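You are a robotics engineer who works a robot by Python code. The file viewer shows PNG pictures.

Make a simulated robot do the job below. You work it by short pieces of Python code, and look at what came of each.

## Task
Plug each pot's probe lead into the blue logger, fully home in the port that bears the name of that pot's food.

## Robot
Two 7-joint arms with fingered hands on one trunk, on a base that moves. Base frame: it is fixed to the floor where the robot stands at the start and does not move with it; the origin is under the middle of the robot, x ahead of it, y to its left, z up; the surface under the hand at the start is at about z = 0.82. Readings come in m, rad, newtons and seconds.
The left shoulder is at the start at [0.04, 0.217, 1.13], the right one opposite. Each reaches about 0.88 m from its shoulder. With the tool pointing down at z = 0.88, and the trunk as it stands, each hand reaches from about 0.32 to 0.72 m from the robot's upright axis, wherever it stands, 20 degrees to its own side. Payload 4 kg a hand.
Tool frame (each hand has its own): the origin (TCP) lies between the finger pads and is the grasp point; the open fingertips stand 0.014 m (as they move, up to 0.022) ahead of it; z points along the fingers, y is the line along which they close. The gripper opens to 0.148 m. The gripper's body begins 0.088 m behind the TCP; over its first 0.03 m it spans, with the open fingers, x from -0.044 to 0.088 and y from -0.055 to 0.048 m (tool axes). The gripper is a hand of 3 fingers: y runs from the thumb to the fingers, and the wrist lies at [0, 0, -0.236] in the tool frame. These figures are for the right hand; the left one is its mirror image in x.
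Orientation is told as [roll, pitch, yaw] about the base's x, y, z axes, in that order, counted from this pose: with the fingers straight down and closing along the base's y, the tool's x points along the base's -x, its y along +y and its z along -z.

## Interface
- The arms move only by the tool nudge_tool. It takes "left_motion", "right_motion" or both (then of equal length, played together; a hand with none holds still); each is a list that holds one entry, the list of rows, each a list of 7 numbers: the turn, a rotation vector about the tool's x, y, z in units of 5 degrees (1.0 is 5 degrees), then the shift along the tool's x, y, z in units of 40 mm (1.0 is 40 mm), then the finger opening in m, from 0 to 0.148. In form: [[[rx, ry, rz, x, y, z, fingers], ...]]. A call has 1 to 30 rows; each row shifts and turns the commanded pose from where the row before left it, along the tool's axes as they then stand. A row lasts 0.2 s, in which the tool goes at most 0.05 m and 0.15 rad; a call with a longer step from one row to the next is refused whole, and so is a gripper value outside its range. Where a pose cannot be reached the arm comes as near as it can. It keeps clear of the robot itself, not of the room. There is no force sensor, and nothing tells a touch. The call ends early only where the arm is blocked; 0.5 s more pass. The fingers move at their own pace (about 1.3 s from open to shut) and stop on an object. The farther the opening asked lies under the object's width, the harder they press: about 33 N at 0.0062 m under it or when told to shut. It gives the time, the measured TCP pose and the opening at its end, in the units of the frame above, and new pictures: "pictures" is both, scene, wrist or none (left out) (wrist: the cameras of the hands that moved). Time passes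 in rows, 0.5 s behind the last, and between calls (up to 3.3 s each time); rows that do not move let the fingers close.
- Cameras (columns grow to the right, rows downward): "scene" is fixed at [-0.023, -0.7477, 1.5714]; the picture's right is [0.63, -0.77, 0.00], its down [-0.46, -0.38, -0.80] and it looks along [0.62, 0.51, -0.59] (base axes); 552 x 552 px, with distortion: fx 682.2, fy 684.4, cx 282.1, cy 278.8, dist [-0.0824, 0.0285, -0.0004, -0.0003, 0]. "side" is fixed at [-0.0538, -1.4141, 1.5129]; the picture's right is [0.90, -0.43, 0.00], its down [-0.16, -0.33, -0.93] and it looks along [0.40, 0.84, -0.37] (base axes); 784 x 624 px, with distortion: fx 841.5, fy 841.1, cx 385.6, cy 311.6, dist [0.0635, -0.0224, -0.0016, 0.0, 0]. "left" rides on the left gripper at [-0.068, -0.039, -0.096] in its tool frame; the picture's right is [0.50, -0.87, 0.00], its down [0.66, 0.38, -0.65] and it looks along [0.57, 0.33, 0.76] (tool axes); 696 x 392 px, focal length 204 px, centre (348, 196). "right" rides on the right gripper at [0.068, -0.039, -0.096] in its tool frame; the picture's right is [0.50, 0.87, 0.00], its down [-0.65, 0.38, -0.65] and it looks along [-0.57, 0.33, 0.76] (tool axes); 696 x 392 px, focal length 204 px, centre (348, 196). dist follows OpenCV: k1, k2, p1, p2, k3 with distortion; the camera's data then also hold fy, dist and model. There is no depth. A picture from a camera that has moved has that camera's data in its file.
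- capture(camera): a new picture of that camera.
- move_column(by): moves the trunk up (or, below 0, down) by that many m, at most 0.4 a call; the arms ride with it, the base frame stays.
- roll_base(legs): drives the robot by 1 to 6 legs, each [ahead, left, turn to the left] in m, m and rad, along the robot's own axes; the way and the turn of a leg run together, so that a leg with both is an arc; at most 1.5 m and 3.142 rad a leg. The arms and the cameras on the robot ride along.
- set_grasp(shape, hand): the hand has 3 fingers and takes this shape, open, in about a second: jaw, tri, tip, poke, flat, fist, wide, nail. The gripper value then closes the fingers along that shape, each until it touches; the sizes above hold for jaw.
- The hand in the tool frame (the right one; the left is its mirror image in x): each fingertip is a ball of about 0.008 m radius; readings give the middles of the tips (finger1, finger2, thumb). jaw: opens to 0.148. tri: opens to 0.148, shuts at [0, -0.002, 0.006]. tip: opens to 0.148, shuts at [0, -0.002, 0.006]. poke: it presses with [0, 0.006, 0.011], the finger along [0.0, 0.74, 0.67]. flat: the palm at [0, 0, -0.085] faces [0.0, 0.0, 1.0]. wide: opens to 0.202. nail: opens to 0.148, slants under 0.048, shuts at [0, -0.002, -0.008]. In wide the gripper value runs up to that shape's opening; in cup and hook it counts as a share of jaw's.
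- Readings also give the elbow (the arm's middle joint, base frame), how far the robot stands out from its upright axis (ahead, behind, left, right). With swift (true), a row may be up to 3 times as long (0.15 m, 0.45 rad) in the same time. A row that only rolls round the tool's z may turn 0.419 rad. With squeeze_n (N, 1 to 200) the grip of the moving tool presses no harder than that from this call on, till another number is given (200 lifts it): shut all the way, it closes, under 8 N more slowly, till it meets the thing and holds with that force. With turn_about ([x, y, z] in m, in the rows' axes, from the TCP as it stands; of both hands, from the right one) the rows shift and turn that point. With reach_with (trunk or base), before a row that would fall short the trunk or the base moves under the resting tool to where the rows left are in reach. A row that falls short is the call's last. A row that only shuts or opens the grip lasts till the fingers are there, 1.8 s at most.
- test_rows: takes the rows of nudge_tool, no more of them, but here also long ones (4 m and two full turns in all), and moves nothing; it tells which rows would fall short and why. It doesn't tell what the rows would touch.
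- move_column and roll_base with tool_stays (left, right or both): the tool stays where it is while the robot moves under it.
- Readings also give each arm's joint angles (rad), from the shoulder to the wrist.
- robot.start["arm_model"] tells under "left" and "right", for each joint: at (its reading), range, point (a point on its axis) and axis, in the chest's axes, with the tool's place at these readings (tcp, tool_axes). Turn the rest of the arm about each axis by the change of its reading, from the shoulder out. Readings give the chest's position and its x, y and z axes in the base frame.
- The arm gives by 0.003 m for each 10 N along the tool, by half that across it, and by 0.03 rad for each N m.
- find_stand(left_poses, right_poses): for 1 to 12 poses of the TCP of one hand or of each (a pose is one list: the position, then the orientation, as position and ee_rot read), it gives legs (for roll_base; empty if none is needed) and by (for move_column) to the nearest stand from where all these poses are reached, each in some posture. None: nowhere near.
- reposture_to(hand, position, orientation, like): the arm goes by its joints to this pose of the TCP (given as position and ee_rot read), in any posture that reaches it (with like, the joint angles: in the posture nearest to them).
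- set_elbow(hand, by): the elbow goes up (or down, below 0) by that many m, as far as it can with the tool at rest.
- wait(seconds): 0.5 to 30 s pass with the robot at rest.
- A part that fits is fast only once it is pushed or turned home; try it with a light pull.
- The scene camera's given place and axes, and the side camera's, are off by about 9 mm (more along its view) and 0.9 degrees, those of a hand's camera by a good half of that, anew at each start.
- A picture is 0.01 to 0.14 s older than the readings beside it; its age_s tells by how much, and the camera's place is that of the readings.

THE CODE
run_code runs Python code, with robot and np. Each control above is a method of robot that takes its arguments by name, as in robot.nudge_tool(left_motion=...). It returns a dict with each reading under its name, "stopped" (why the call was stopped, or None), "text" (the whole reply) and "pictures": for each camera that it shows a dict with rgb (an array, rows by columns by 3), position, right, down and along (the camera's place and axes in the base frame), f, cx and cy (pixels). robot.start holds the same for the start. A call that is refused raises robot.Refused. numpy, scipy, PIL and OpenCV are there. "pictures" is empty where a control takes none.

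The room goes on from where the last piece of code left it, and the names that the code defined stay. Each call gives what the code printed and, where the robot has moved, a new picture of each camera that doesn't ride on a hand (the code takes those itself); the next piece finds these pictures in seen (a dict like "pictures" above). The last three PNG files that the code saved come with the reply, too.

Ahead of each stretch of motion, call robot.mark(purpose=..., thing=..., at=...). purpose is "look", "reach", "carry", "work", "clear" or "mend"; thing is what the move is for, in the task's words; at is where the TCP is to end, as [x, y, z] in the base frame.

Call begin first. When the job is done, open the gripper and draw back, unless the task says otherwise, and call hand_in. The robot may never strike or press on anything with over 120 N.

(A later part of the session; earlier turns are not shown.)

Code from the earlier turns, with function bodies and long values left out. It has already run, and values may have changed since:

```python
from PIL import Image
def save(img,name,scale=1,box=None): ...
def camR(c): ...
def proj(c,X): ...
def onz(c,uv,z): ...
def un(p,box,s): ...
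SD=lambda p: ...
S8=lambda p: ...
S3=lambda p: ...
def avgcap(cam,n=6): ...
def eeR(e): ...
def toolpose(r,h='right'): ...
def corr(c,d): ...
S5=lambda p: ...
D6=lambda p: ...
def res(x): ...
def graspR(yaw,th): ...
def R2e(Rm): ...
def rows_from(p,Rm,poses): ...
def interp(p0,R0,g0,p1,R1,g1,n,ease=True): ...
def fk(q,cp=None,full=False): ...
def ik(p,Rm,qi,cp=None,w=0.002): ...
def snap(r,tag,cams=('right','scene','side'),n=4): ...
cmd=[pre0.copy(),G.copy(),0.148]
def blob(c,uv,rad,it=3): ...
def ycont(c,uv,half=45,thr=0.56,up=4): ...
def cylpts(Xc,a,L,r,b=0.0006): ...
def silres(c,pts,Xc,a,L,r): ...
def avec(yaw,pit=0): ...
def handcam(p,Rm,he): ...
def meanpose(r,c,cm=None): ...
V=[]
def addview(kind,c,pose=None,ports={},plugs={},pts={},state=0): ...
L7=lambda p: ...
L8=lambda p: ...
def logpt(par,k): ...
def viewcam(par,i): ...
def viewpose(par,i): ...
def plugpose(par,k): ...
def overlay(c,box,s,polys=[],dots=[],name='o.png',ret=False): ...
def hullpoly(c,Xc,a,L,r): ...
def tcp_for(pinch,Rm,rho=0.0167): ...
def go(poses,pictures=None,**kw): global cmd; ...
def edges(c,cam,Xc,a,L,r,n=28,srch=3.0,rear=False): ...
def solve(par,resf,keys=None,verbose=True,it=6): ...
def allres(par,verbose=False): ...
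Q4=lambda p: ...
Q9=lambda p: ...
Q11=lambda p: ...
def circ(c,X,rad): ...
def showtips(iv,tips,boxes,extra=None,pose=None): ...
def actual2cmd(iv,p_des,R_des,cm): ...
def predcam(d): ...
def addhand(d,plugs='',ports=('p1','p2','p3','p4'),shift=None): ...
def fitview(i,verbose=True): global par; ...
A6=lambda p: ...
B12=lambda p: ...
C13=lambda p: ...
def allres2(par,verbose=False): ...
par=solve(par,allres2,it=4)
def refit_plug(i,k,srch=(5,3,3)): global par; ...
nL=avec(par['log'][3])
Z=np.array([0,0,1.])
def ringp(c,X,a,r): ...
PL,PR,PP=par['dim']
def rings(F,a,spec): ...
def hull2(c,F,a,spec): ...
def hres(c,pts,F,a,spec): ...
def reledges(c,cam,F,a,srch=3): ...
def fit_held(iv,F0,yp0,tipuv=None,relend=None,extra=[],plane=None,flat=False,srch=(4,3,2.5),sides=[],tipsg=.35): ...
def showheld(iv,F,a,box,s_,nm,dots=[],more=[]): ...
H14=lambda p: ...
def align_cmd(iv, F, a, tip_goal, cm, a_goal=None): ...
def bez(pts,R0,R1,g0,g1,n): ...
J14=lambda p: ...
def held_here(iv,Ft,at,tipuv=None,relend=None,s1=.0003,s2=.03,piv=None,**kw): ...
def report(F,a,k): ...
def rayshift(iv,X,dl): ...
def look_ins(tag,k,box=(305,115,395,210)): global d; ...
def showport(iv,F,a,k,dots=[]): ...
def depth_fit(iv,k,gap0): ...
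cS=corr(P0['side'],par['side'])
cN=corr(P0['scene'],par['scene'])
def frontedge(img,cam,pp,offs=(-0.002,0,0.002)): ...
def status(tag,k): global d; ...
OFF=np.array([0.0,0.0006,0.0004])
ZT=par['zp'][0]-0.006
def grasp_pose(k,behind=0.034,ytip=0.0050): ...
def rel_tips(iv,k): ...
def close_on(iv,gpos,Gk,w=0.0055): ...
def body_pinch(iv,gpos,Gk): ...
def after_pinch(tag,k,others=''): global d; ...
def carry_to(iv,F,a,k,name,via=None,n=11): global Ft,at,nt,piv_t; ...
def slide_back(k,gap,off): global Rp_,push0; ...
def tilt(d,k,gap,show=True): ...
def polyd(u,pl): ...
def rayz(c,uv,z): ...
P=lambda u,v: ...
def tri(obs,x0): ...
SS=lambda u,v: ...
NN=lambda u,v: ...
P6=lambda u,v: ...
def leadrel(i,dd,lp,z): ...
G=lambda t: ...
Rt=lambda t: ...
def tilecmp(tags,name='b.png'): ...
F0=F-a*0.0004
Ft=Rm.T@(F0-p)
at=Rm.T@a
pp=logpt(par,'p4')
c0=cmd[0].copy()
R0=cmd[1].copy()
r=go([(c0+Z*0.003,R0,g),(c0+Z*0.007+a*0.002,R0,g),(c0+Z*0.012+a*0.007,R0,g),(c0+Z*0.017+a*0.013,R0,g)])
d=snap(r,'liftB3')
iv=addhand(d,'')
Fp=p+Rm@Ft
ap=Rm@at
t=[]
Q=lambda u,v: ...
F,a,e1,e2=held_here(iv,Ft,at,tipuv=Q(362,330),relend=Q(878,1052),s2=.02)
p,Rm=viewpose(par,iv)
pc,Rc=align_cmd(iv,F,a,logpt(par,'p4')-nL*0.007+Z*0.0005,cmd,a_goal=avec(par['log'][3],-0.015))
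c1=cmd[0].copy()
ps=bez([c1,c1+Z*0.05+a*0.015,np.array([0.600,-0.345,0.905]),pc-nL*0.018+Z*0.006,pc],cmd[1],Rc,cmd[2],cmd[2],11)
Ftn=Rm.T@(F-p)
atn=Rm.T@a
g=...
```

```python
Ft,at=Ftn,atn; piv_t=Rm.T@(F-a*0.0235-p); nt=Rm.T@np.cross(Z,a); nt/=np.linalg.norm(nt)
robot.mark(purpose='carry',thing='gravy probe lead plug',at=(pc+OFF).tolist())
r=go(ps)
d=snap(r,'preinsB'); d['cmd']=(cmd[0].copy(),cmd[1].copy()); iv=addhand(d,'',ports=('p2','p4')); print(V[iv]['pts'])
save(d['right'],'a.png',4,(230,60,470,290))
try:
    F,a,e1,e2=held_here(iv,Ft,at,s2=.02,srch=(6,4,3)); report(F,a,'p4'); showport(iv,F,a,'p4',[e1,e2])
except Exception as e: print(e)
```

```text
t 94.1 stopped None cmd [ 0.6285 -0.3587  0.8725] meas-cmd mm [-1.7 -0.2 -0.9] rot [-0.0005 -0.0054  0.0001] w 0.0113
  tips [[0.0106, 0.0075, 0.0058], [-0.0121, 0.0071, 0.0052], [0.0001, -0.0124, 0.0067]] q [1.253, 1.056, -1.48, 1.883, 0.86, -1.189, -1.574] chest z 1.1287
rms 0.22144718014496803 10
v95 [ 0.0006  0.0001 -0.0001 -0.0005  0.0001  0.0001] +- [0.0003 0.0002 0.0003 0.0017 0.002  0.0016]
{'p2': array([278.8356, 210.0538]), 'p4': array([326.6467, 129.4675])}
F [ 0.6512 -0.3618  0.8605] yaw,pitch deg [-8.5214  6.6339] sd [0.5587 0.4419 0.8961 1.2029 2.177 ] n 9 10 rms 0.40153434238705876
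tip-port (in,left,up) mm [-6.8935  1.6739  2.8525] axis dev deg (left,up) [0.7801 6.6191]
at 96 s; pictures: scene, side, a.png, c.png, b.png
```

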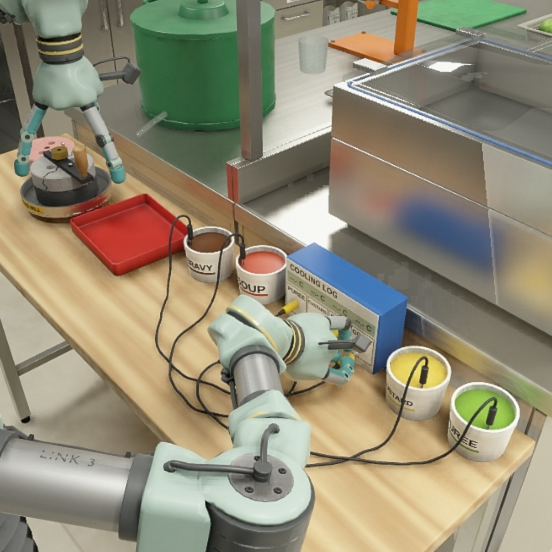

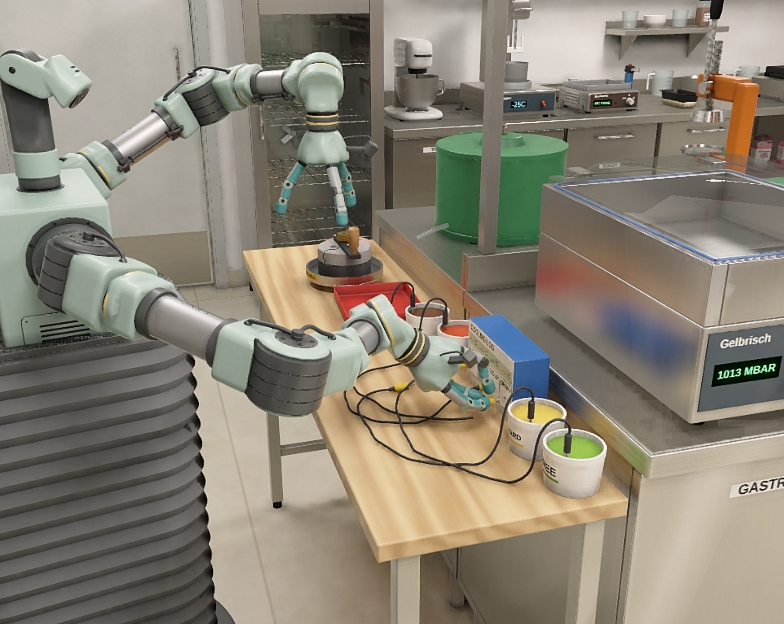

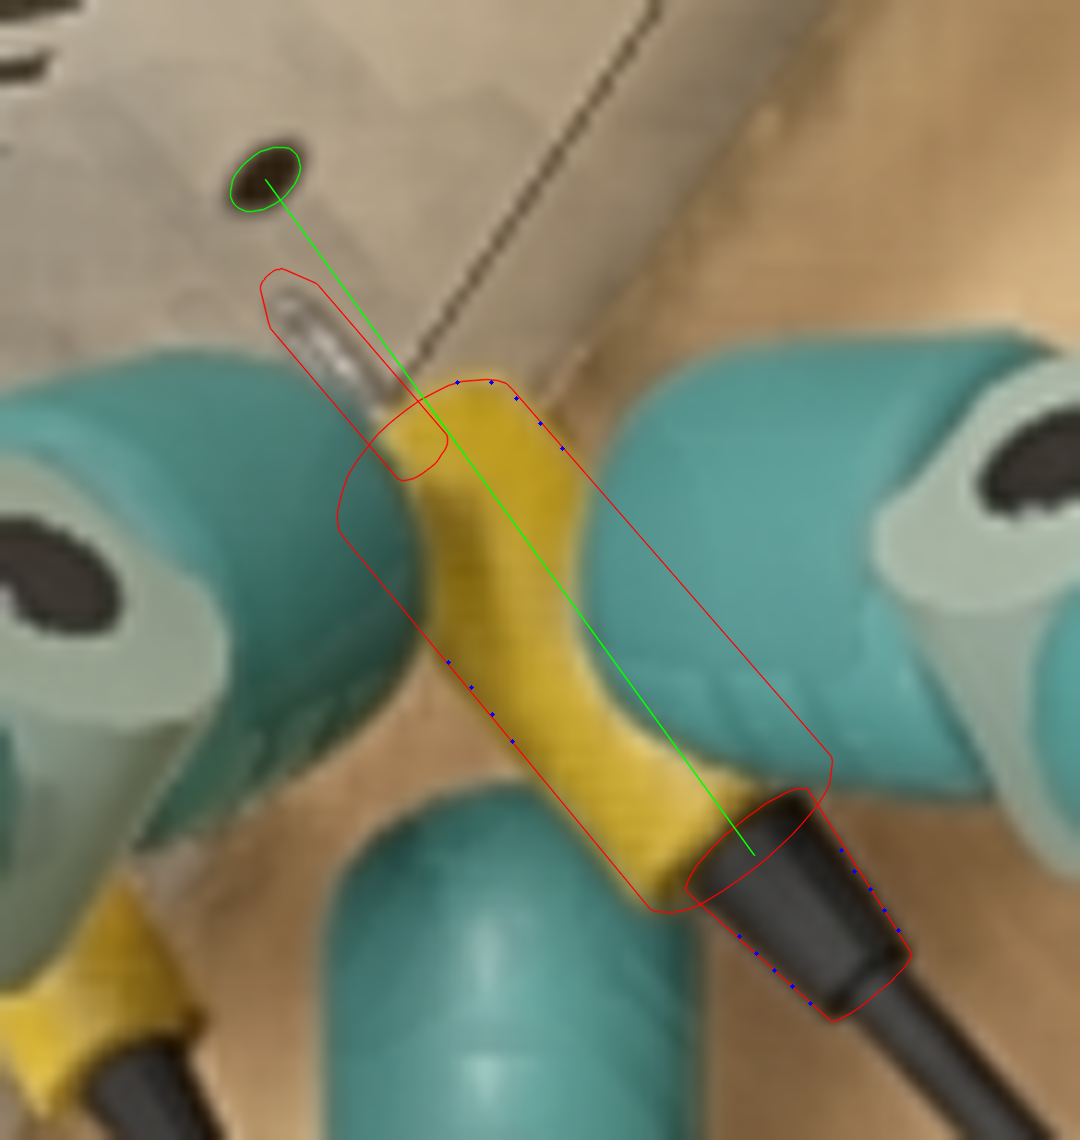

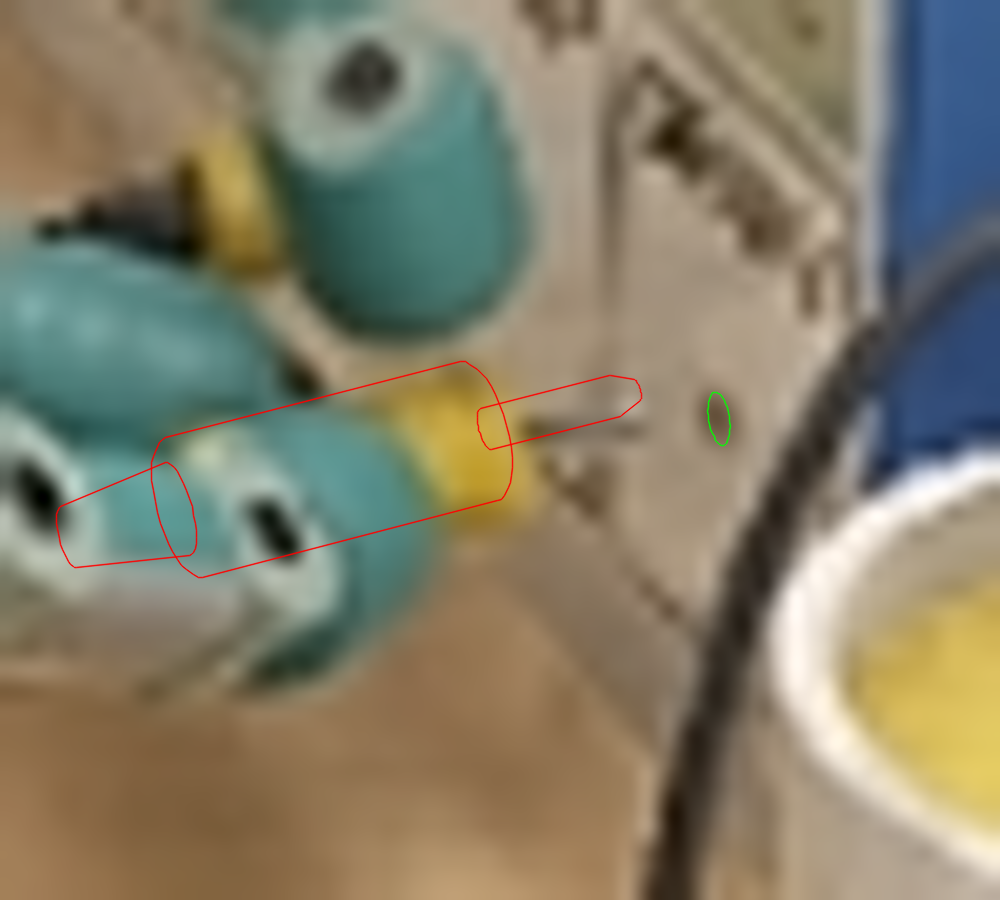

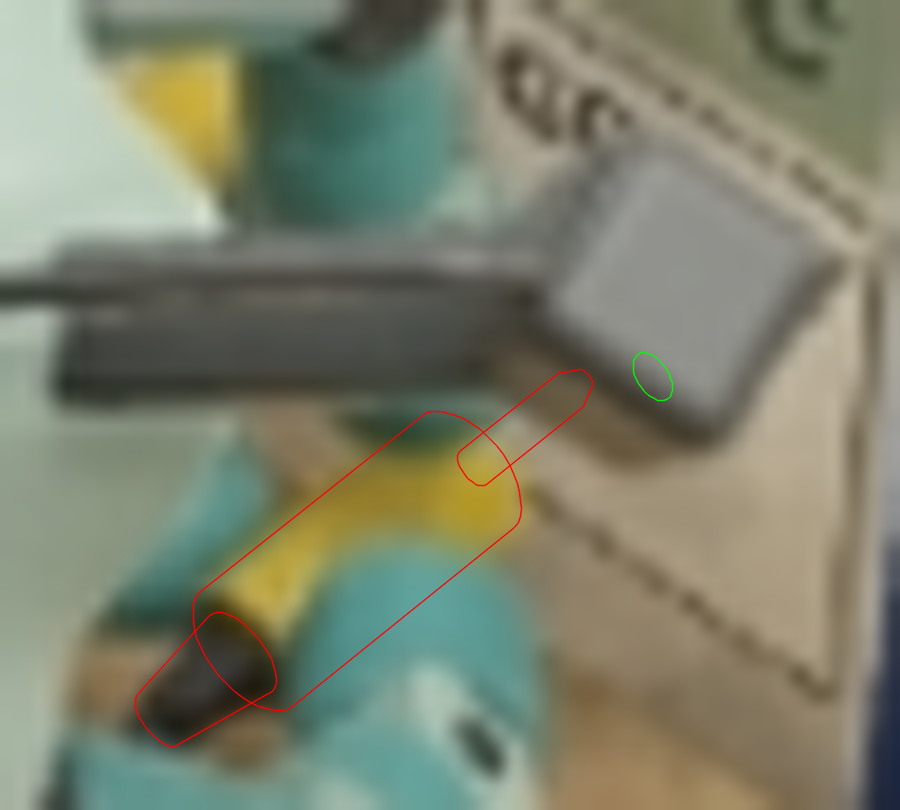

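```python
d=snap(r,'preinsB2',n=6); d['cmd']=(cmd[0].copy(),cmd[1].copy()); iv=addhand(d,'',ports=('p2','p4')); print(V[iv]['pts'],d['right']['sd'])
save(d['right'],'a.png',12,(305,115,395,210))
u=proj(cS,logpt(par,'p4')).astype(int); print(u); save(d['side'],'b.png',24,(u[0]-25,u[1]-12,u[0]+10,u[1]+14))
tilecmp(['liftB3','preinsB','preinsB2','preinsD'],'c.png')
```

```text
rms 0.2169863518022202 10
v98 [ 0.0006  0.0001 -0.0001 -0.     -0.     -0.0004] +- [0.0003 0.0002 0.0003 0.0017 0.002  0.0016]
{'p2': array([278.8945, 210.1665]), 'p4': array([326.554 , 129.5713])} 6.1074184326170915
[504 397]
at 96 s; pictures: a.png, b.png, c.png
```

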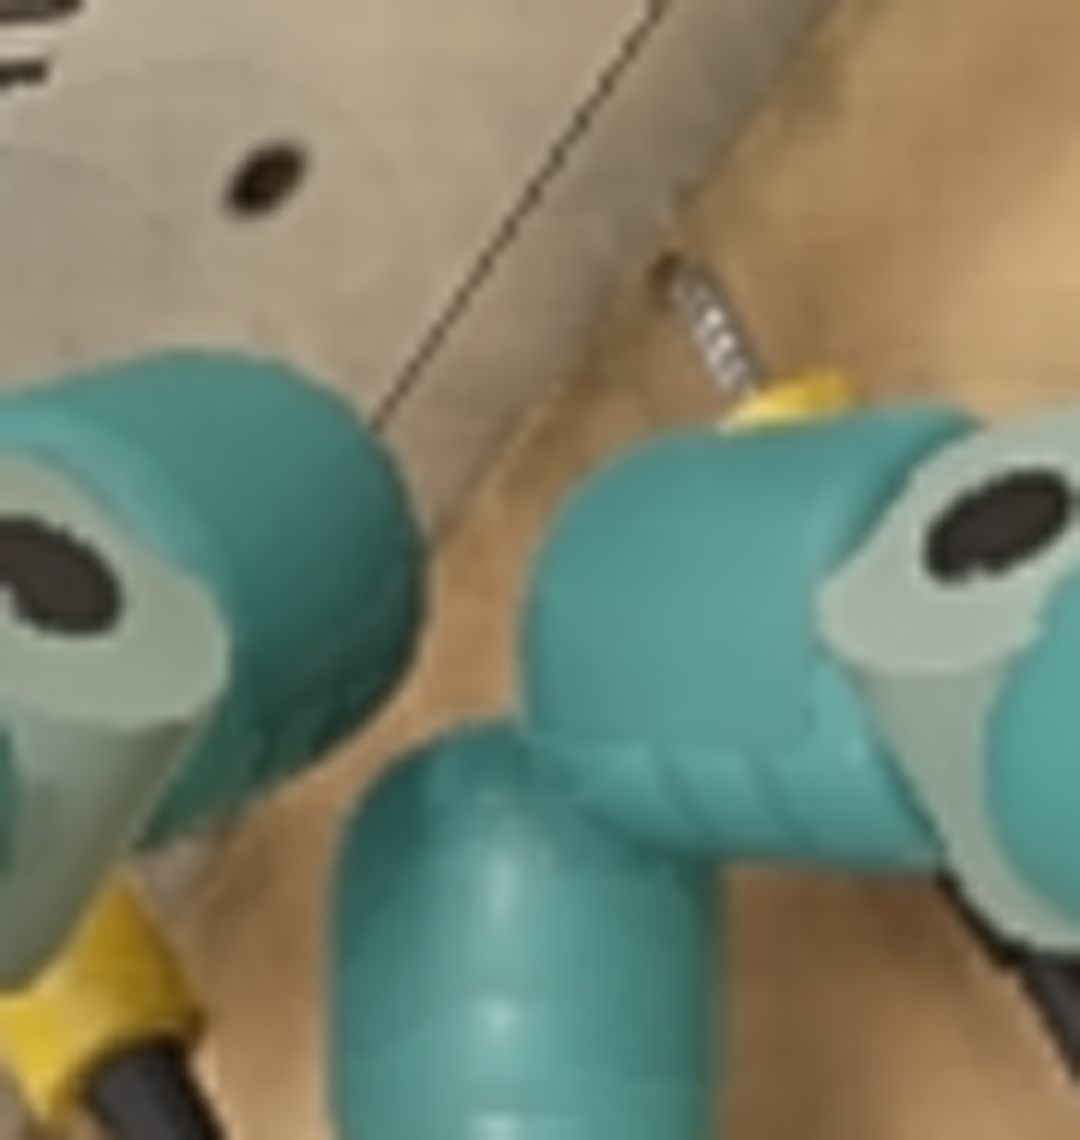

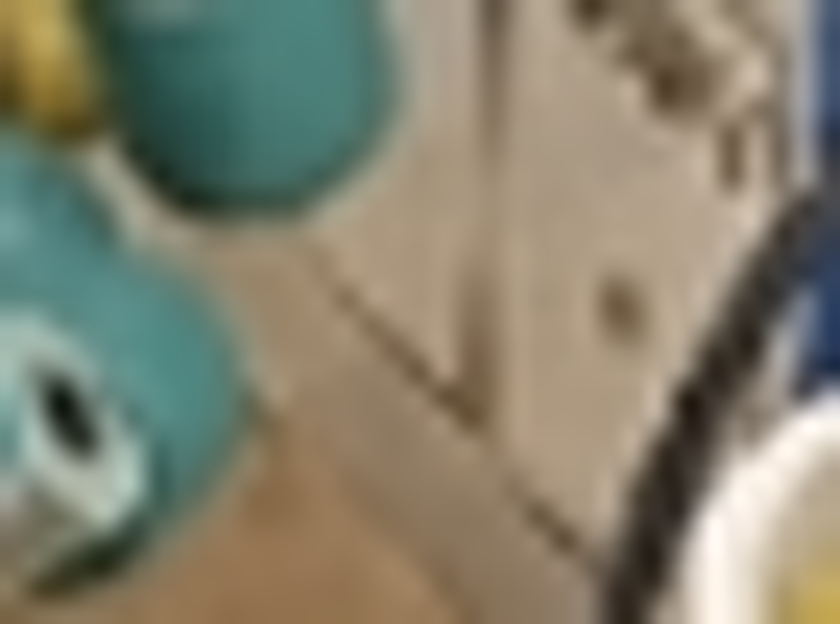

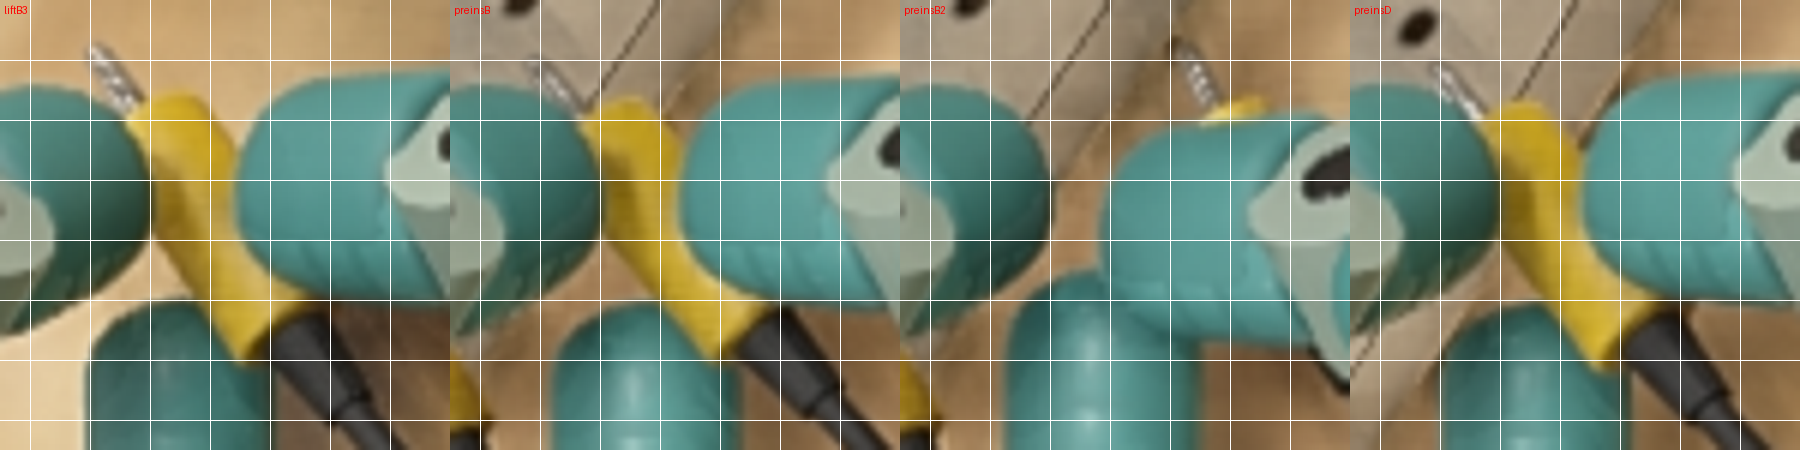

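```python
save(d['right'],'a.png',4,(230,60,500,300)); save(d['side'],'b.png',7,(380,340,560,470)); save(d['scene'],'c.png',7,(250,300,420,440))
```

```text
at 96 s; pictures: a.png, b.png, c.png
```

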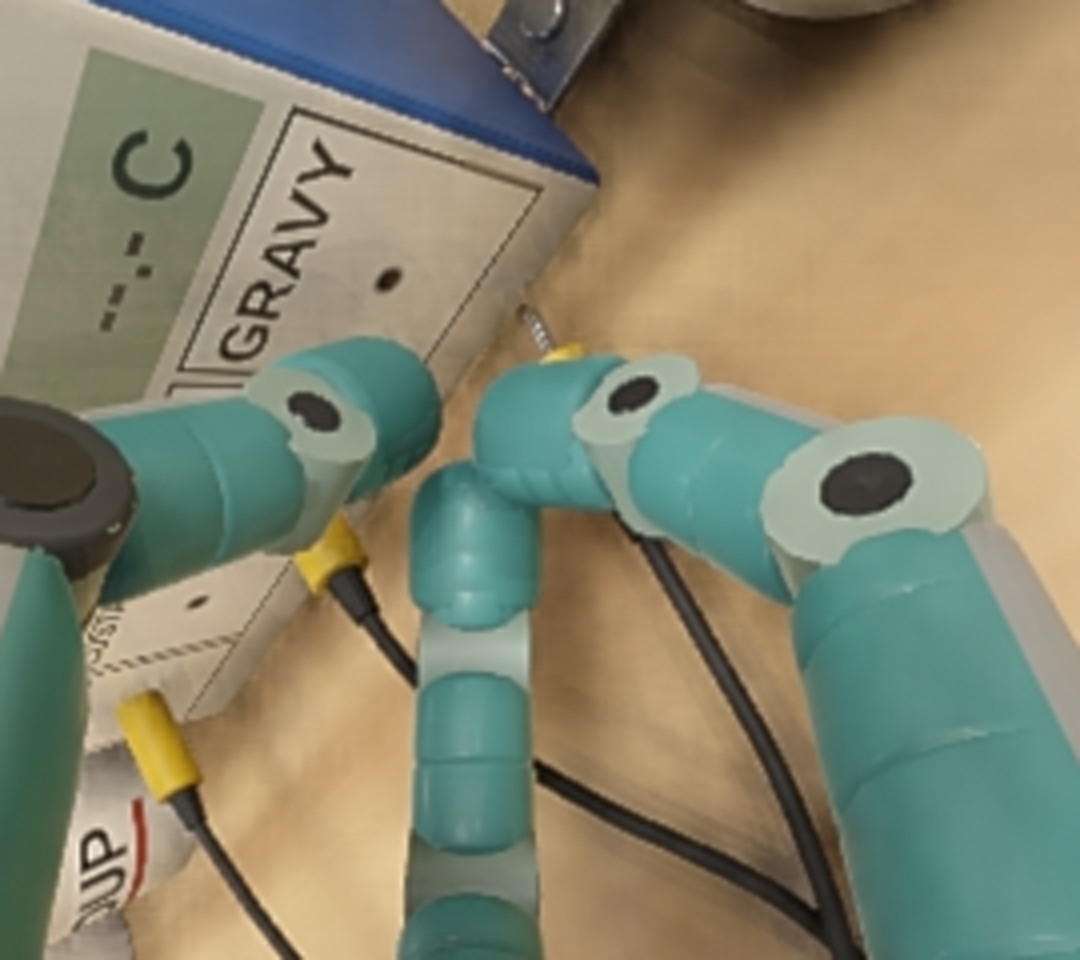

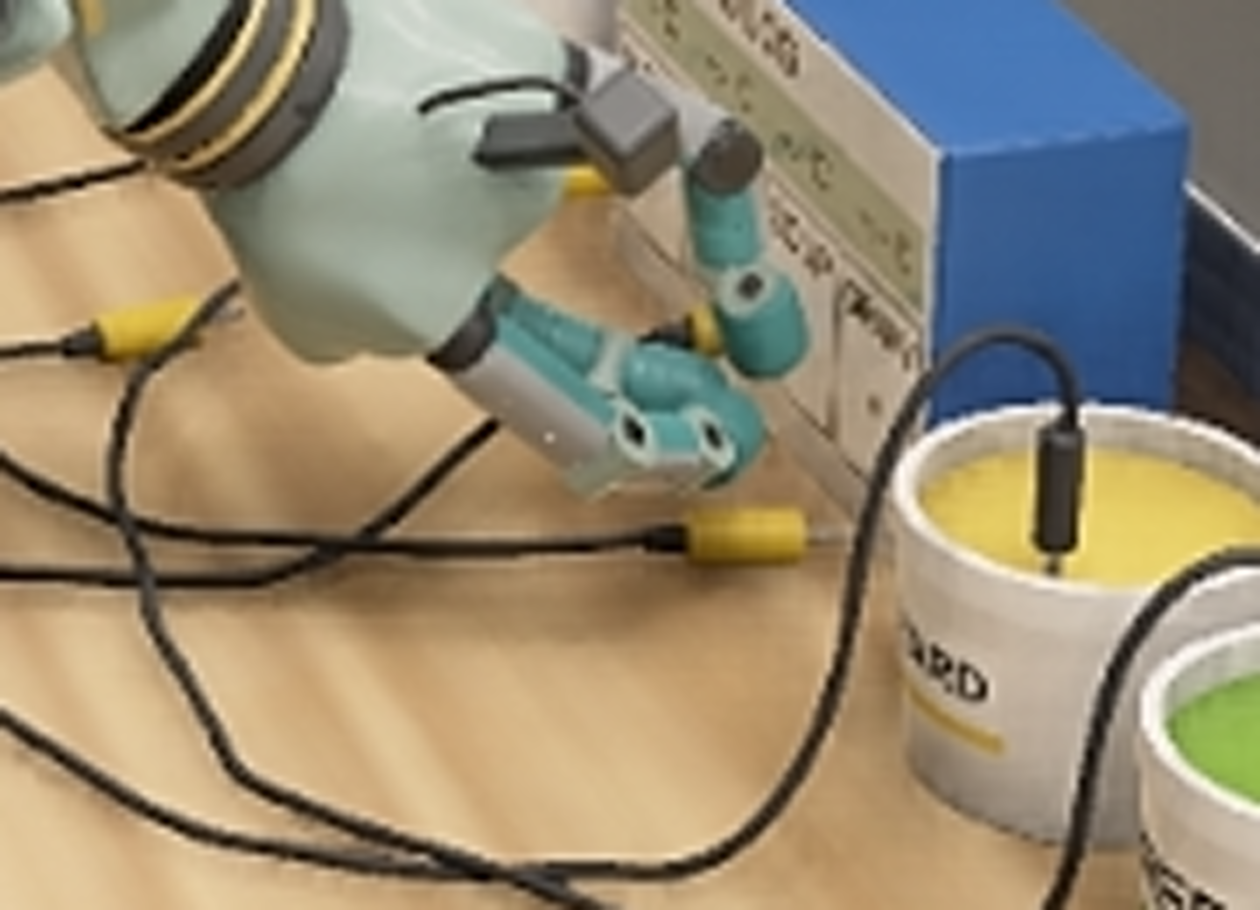

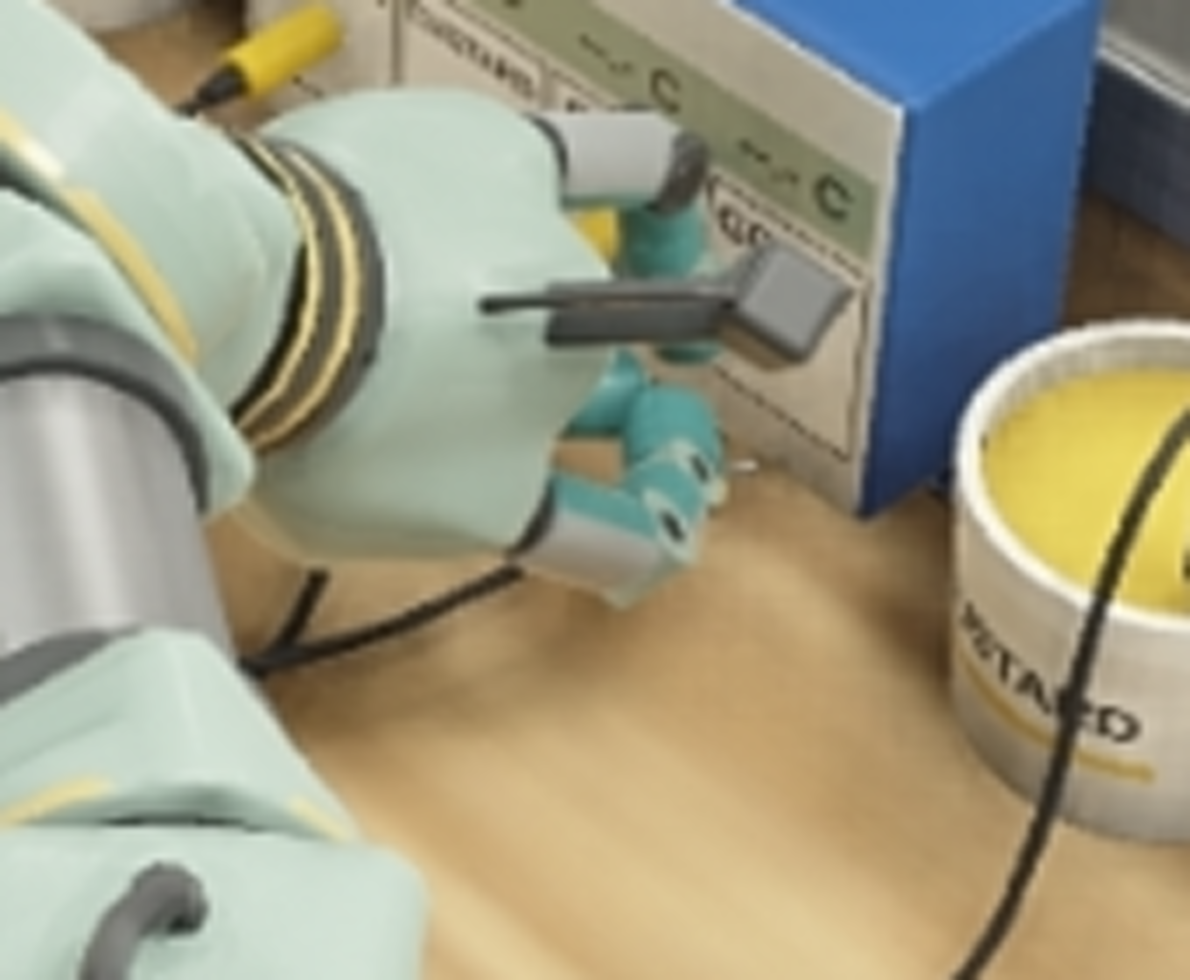

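```python
c=viewcam(par,iv); P4=lambda u,v:np.array([230+u/4-.5,60+v/4-.5]); S7=lambda u,v:np.array([380+u/7-.5,340+v/7-.5])
tp=rayz(c,np.array([305+668/12-.5,115+268/12-.5]),0.8266); b_=rayz(c,P4(648,537),0.8266); a=(tp-b_)/np.linalg.norm(tp-b_); print(tp,b_,np.linalg.norm(tp-b_),np.degrees(np.arctan2(a[1],a[0])))
Xc=(tp+b_)/2+a*(0.0257-0.0136-0.014); par['B']=np.array([Xc[0],Xc[1],np.arctan2(a[1],a[0])]); print(par['B'])
Xc,a=plugpose(par,'B'); FB=Xc+a*PL/2
print('gap pin-logger',(logpt(par,'p4')-(FB+a*.014))@nL)
u=proj(cS,Xc).astype(int); overlay(d['side'],(u[0]-25,u[1]-14,u[0]+25,u[1]+14),18,[(hullpoly(cS,Xc,a,PL,PR),(255,0,0)),(hullpoly(cS,FB+a*.007,a,.014,.00175),(0,255,0))],ret=True)
Image.fromarray(overlay(d['side'],(u[0]-25,u[1]-14,u[0]+25,u[1]+14),18,[(hullpoly(cS,Xc,a,PL,PR),(255,0,0)),(hullpoly(cS,FB+a*.007,a,.014,.00175),(0,255,0))],ret=True)).save('b.png')
showheld(iv,FB,a,(330,115,420,215),10,'a.png',[])
S=np.array([S7(*q) for q in [(650,335),(570,372),(495,425),(430,480),(350,540),(265,578),(150,578),(0,572)]])
S=np.vstack([S[i]+(S[i+1]-S[i])*t for i in range(len(S)-1) for t in np.linspace(0,1,25)])
for q in [(372,620),(412,680),(540,770),(620,818),(720,865),(815,918)]:
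    zs=np.arange(0.821,0.87,0.0005); e=[np.min(np.linalg.norm(S-proj(cS,rayz(c,P4(*q),z)),axis=1)) for z in zs]; j=int(np.argmin(e)); print(q,rayz(c,P4(*q),zs[j]),round(e[j],2))
print('B lead',[rayz(c,P4(*q),0.8245).round(3).tolist() for q in [(690,620),(760,750),(810,860),(840,950)]])
```

```text
[ 0.6672 -0.3668  0.8266] [ 0.6183 -0.3502  0.8266] 0.05164828329675274 -18.74966729661932
[ 0.641  -0.3579 -0.3272]
gap pin-logger 0.00370654881596122
(372, 620) [ 0.6369 -0.3191  0.864 ] 0.08
(412, 680) [ 0.6293 -0.3072  0.8535] 0.06
(540, 770) [ 0.6014 -0.3111  0.8455] 0.08
(620, 818) [ 0.5868 -0.3112  0.837 ] 0.08
(720, 865) [ 0.5704 -0.3213  0.837 ] 0.09
(815, 918) [ 0.556  -0.3274  0.8355] 0.09
B lead [[0.603, -0.343, 0.824], [0.58, -0.335, 0.824], [0.562, -0.327, 0.824], [0.549, -0.319, 0.824]]
at 96 s; pictures: b.png, a.png
```

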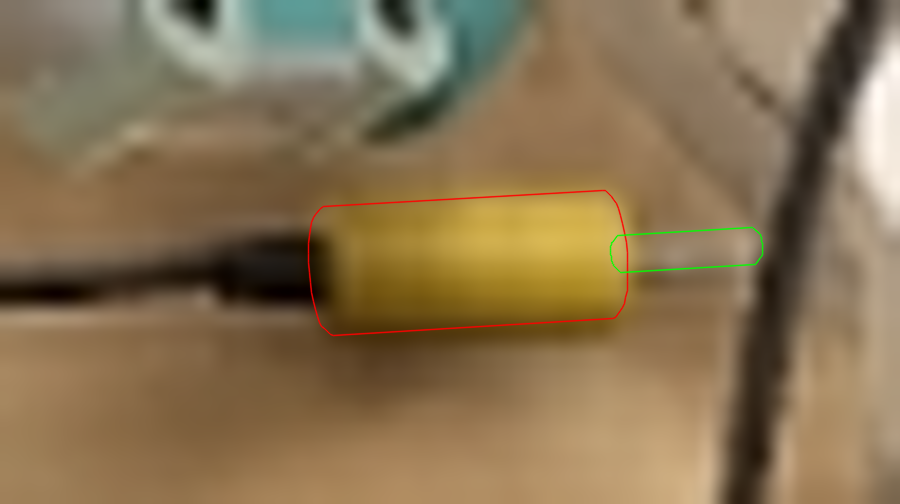

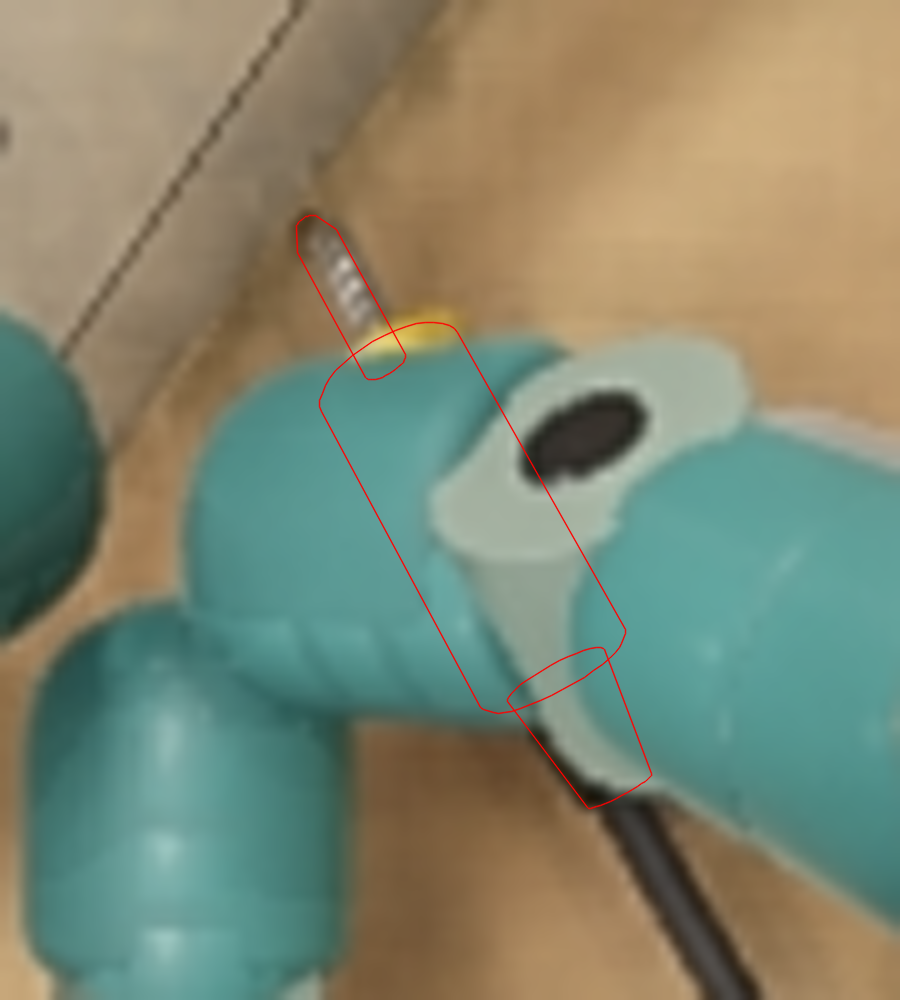

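```python
par['B']=np.array([0.6422,-0.3585,np.radians(-19.5)])
Xc,a=plugpose(par,'B'); GB=graspR(-13.0,55)
pw=Xc+a*(PL/2-0.0215); pw[2]=ZT+0.008
gB=pw-GB@np.array([-0.0003,0.0063,0.006])
pc,Rc=actual2cmd(iv,gB,GB,cmd); print(pc,gB,cmd[0]); tgt=pc.copy(); tgt[2]=0.8397
robot.mark(purpose='mend',thing='gravy probe lead plug',at=gB.tolist())
ps=bez([cmd[0],tgt+Z*0.02,tgt],cmd[1],Rc,0.025,0.025,5)
r=go(ps)
d=snap(r,'atB3'); d['cmd']=(cmd[0].copy(),cmd[1].copy()); iv=addhand(d,'',ports=('p2','p4')); rel_tips(iv,'B'); pts=refit_plug(iv,'B'); rel_tips(iv,'B')
save(d['right'],'a.png',5,(250,70,460,280)); save(d['side'],'b.png',8,(400,350,550,460))
```

```text
[ 0.6341 -0.3565  0.8371] [ 0.6338 -0.356   0.8372] [ 0.6285 -0.3587  0.8725]
t 97.1 stopped None cmd [ 0.6341 -0.3565  0.8397] meas-cmd mm [0.9 0.2 1.5] rot [ 0.0018 -0.0017  0.0054] w 0.0251
  tips [[0.0172, 0.0102, 0.0059], [-0.0179, 0.0102, 0.0065], [0.0005, -0.0202, 0.0065]] q [1.138, 0.986, -1.463, 1.855, 0.656, -1.281, -1.337] chest z 1.1287
rms 0.16027881224306129 10
v99 [ 0.0002 -0.     -0.0005 -0.0001  0.0001 -0.0002] +- [0.0003 0.0002 0.0002 0.0015 0.002  0.0017]
tips rel front (along,left,up) mm [[-21.4231 -17.3494   2.2847]
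 [-25.0741  17.5641   1.9867]
 [ -5.4958   1.3249  26.8   ]]
B [ 0.6414 -0.3581 -0.3758] 21
tips rel front (along,left,up) mm [[-19.9241 -17.6964   2.2847]
 [-24.8095  17.0659   1.9867]
 [ -4.6683   1.5304  26.8   ]]
at 97 s; pictures: scene, side, a.png, b.png
```

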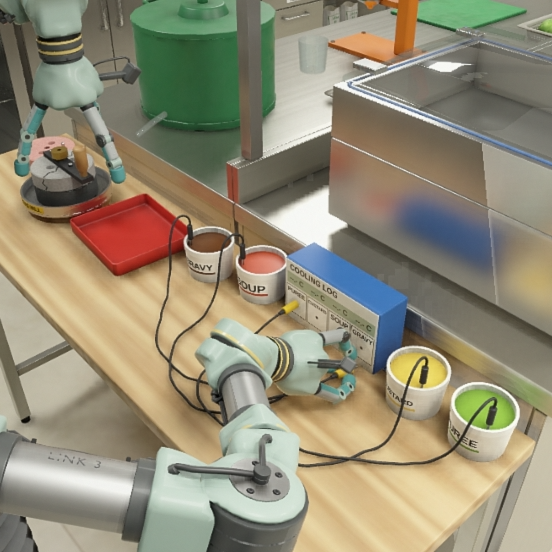

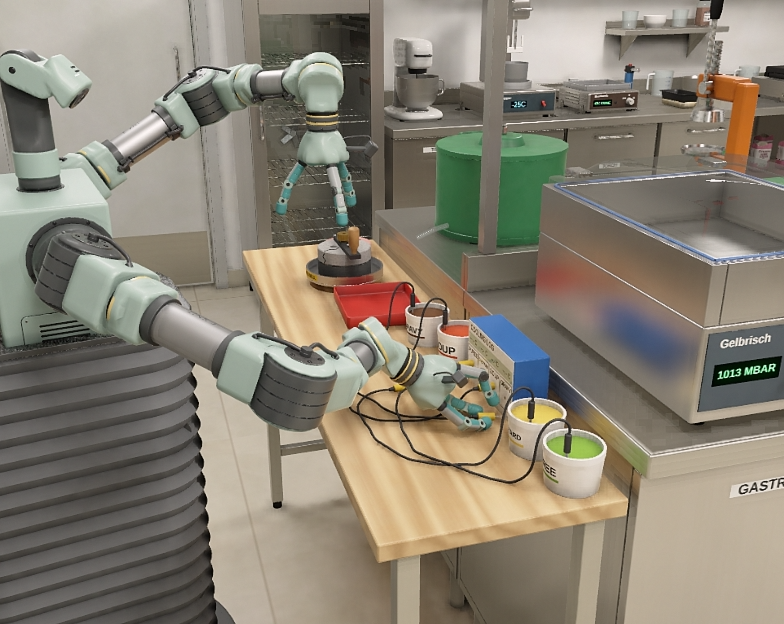

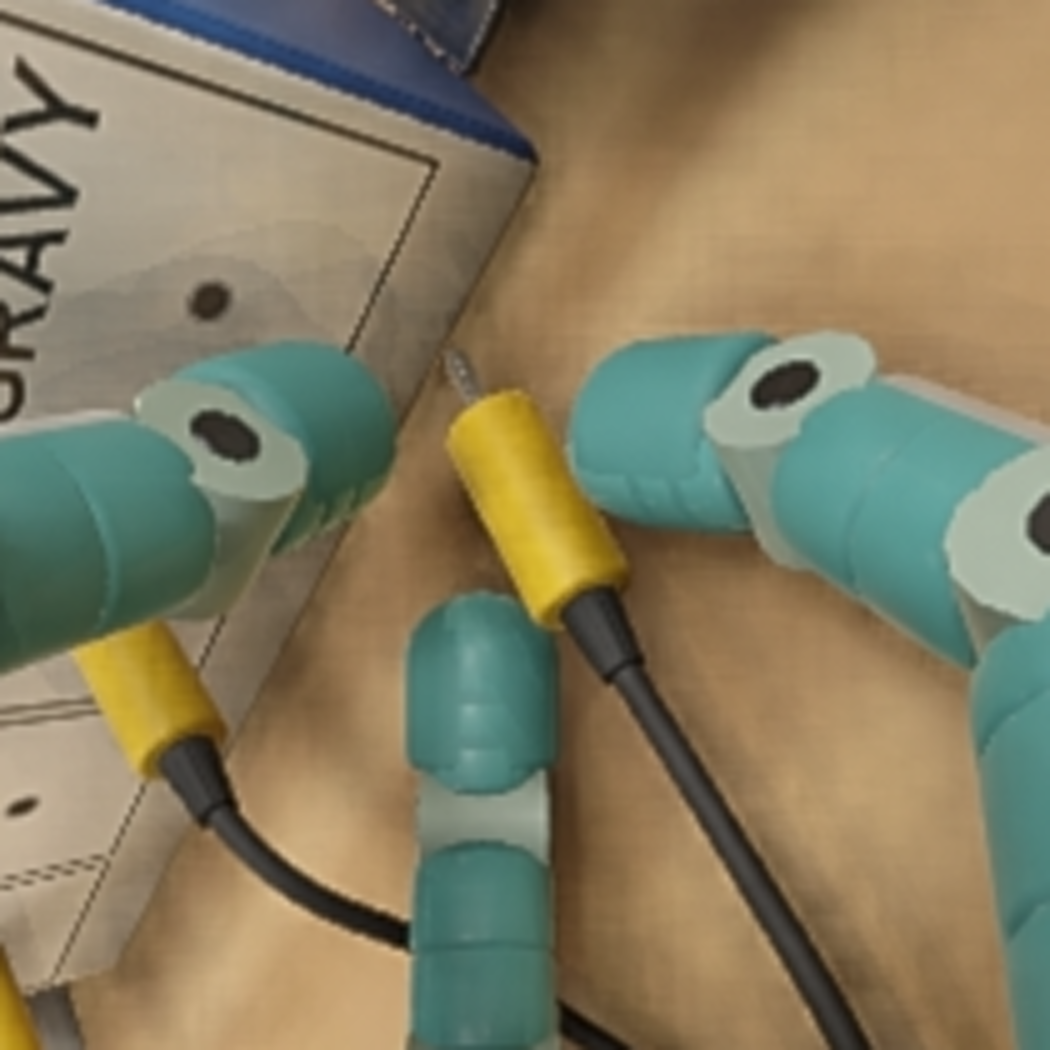

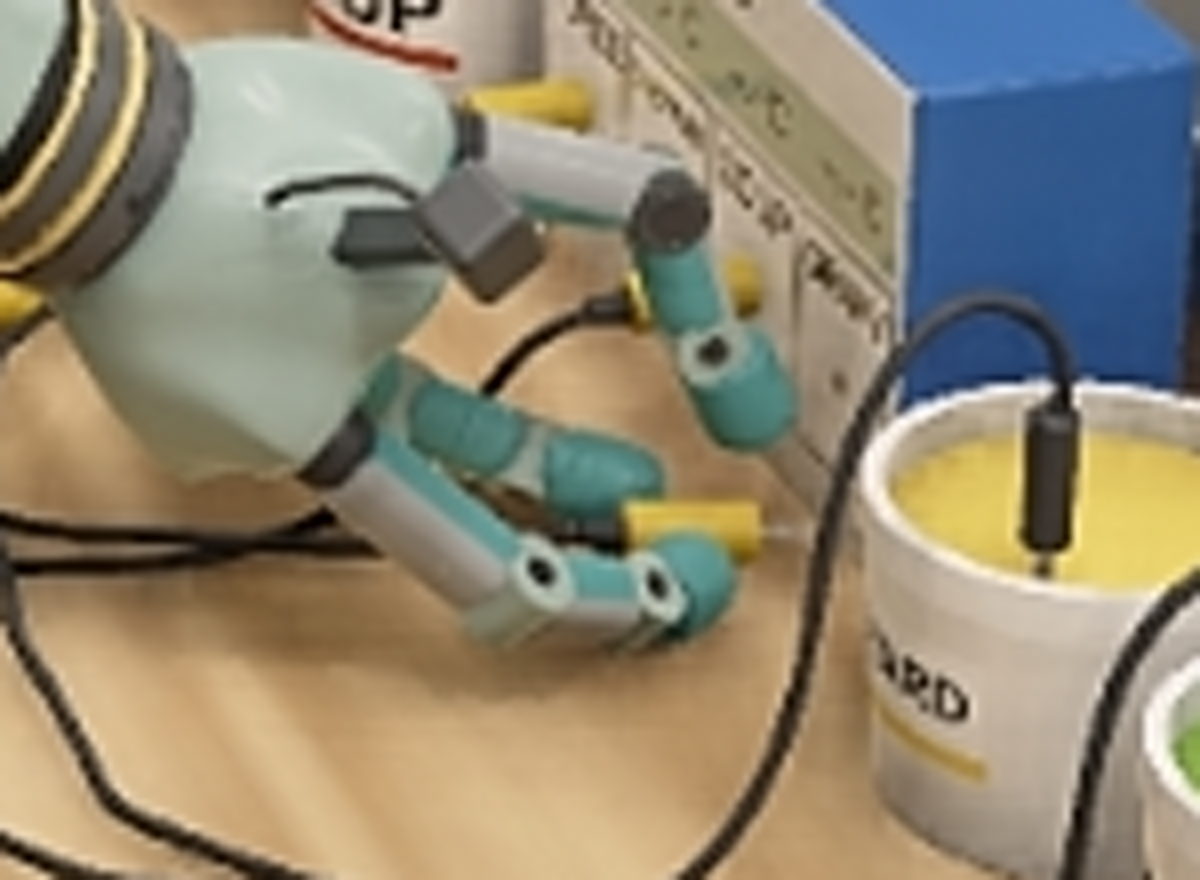

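```python
Xc,a=plugpose(par,'B'); GB=graspR(-17.5,55)
pw=Xc+a*(PL/2-0.0208); pw[2]=ZT+0.008
gB=pw-GB@np.array([-0.0003,0.0063,0.006])
pc,Rc=actual2cmd(iv,gB,GB,cmd); print(pc,gB,cmd[0]); pc[2]=0.8357
robot.mark(purpose='reach',thing='gravy probe lead plug',at=gB.tolist())
r=go([(pc+Z*0.0032,Rc,0.0215),(pc+Z*0.002,Rc,0.018),(pc+Z*0.0006,Rc,0.0105)]+[(pc,Rc,0.0105)]*5,squeeze_n=3)
iv,F,a=after_pinch('pinchB10','B','')
print(d['right']['sd']); tilecmp(['grip3C','grip2D','pinchB9','pinchB10'])
```

```text
[ 0.6337 -0.3561  0.8363] [ 0.6338 -0.3555  0.8372] [ 0.6341 -0.3565  0.8397]
t 99.2 stopped None cmd [ 0.6337 -0.3561  0.8357] meas-cmd mm [-1.2  0.9  1. ] rot [-0.0009 -0.0014 -0.0003] w 0.019
  tips [[0.0127, 0.0057, 0.004], [-0.013, 0.0053, 0.0037], [-0.0003, -0.0141, 0.005]] q [1.121, 0.944, -1.449, 1.854, 0.675, -1.421, -1.227] chest z 1.1287
rms 0.05359728582690124 8
v100 [ 0.0001 -0.      0.0001 -0.     -0.      0.    ] +- [0.0009 0.0003 0.0005 0.002  0.002  0.002 ]
F [ 0.6545 -0.363   0.8266] yaw,pitch deg [-18.2281   0.0004] sd [0.4273 0.1666 0.1003 0.482  0.171 ] n 10 6 rms 0.3027764191097481
[[-23.4695 -12.6444   3.5471]
 [-23.7014  13.0558   3.977 ]
 [-11.402    0.4997  19.1564]]
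tool [ 0.0002 -0.0049  0.0253] [ 0.0084 -0.5736  0.8191]
3.88348060614104
at 101 s; pictures: scene, side, a.png, b.png
```

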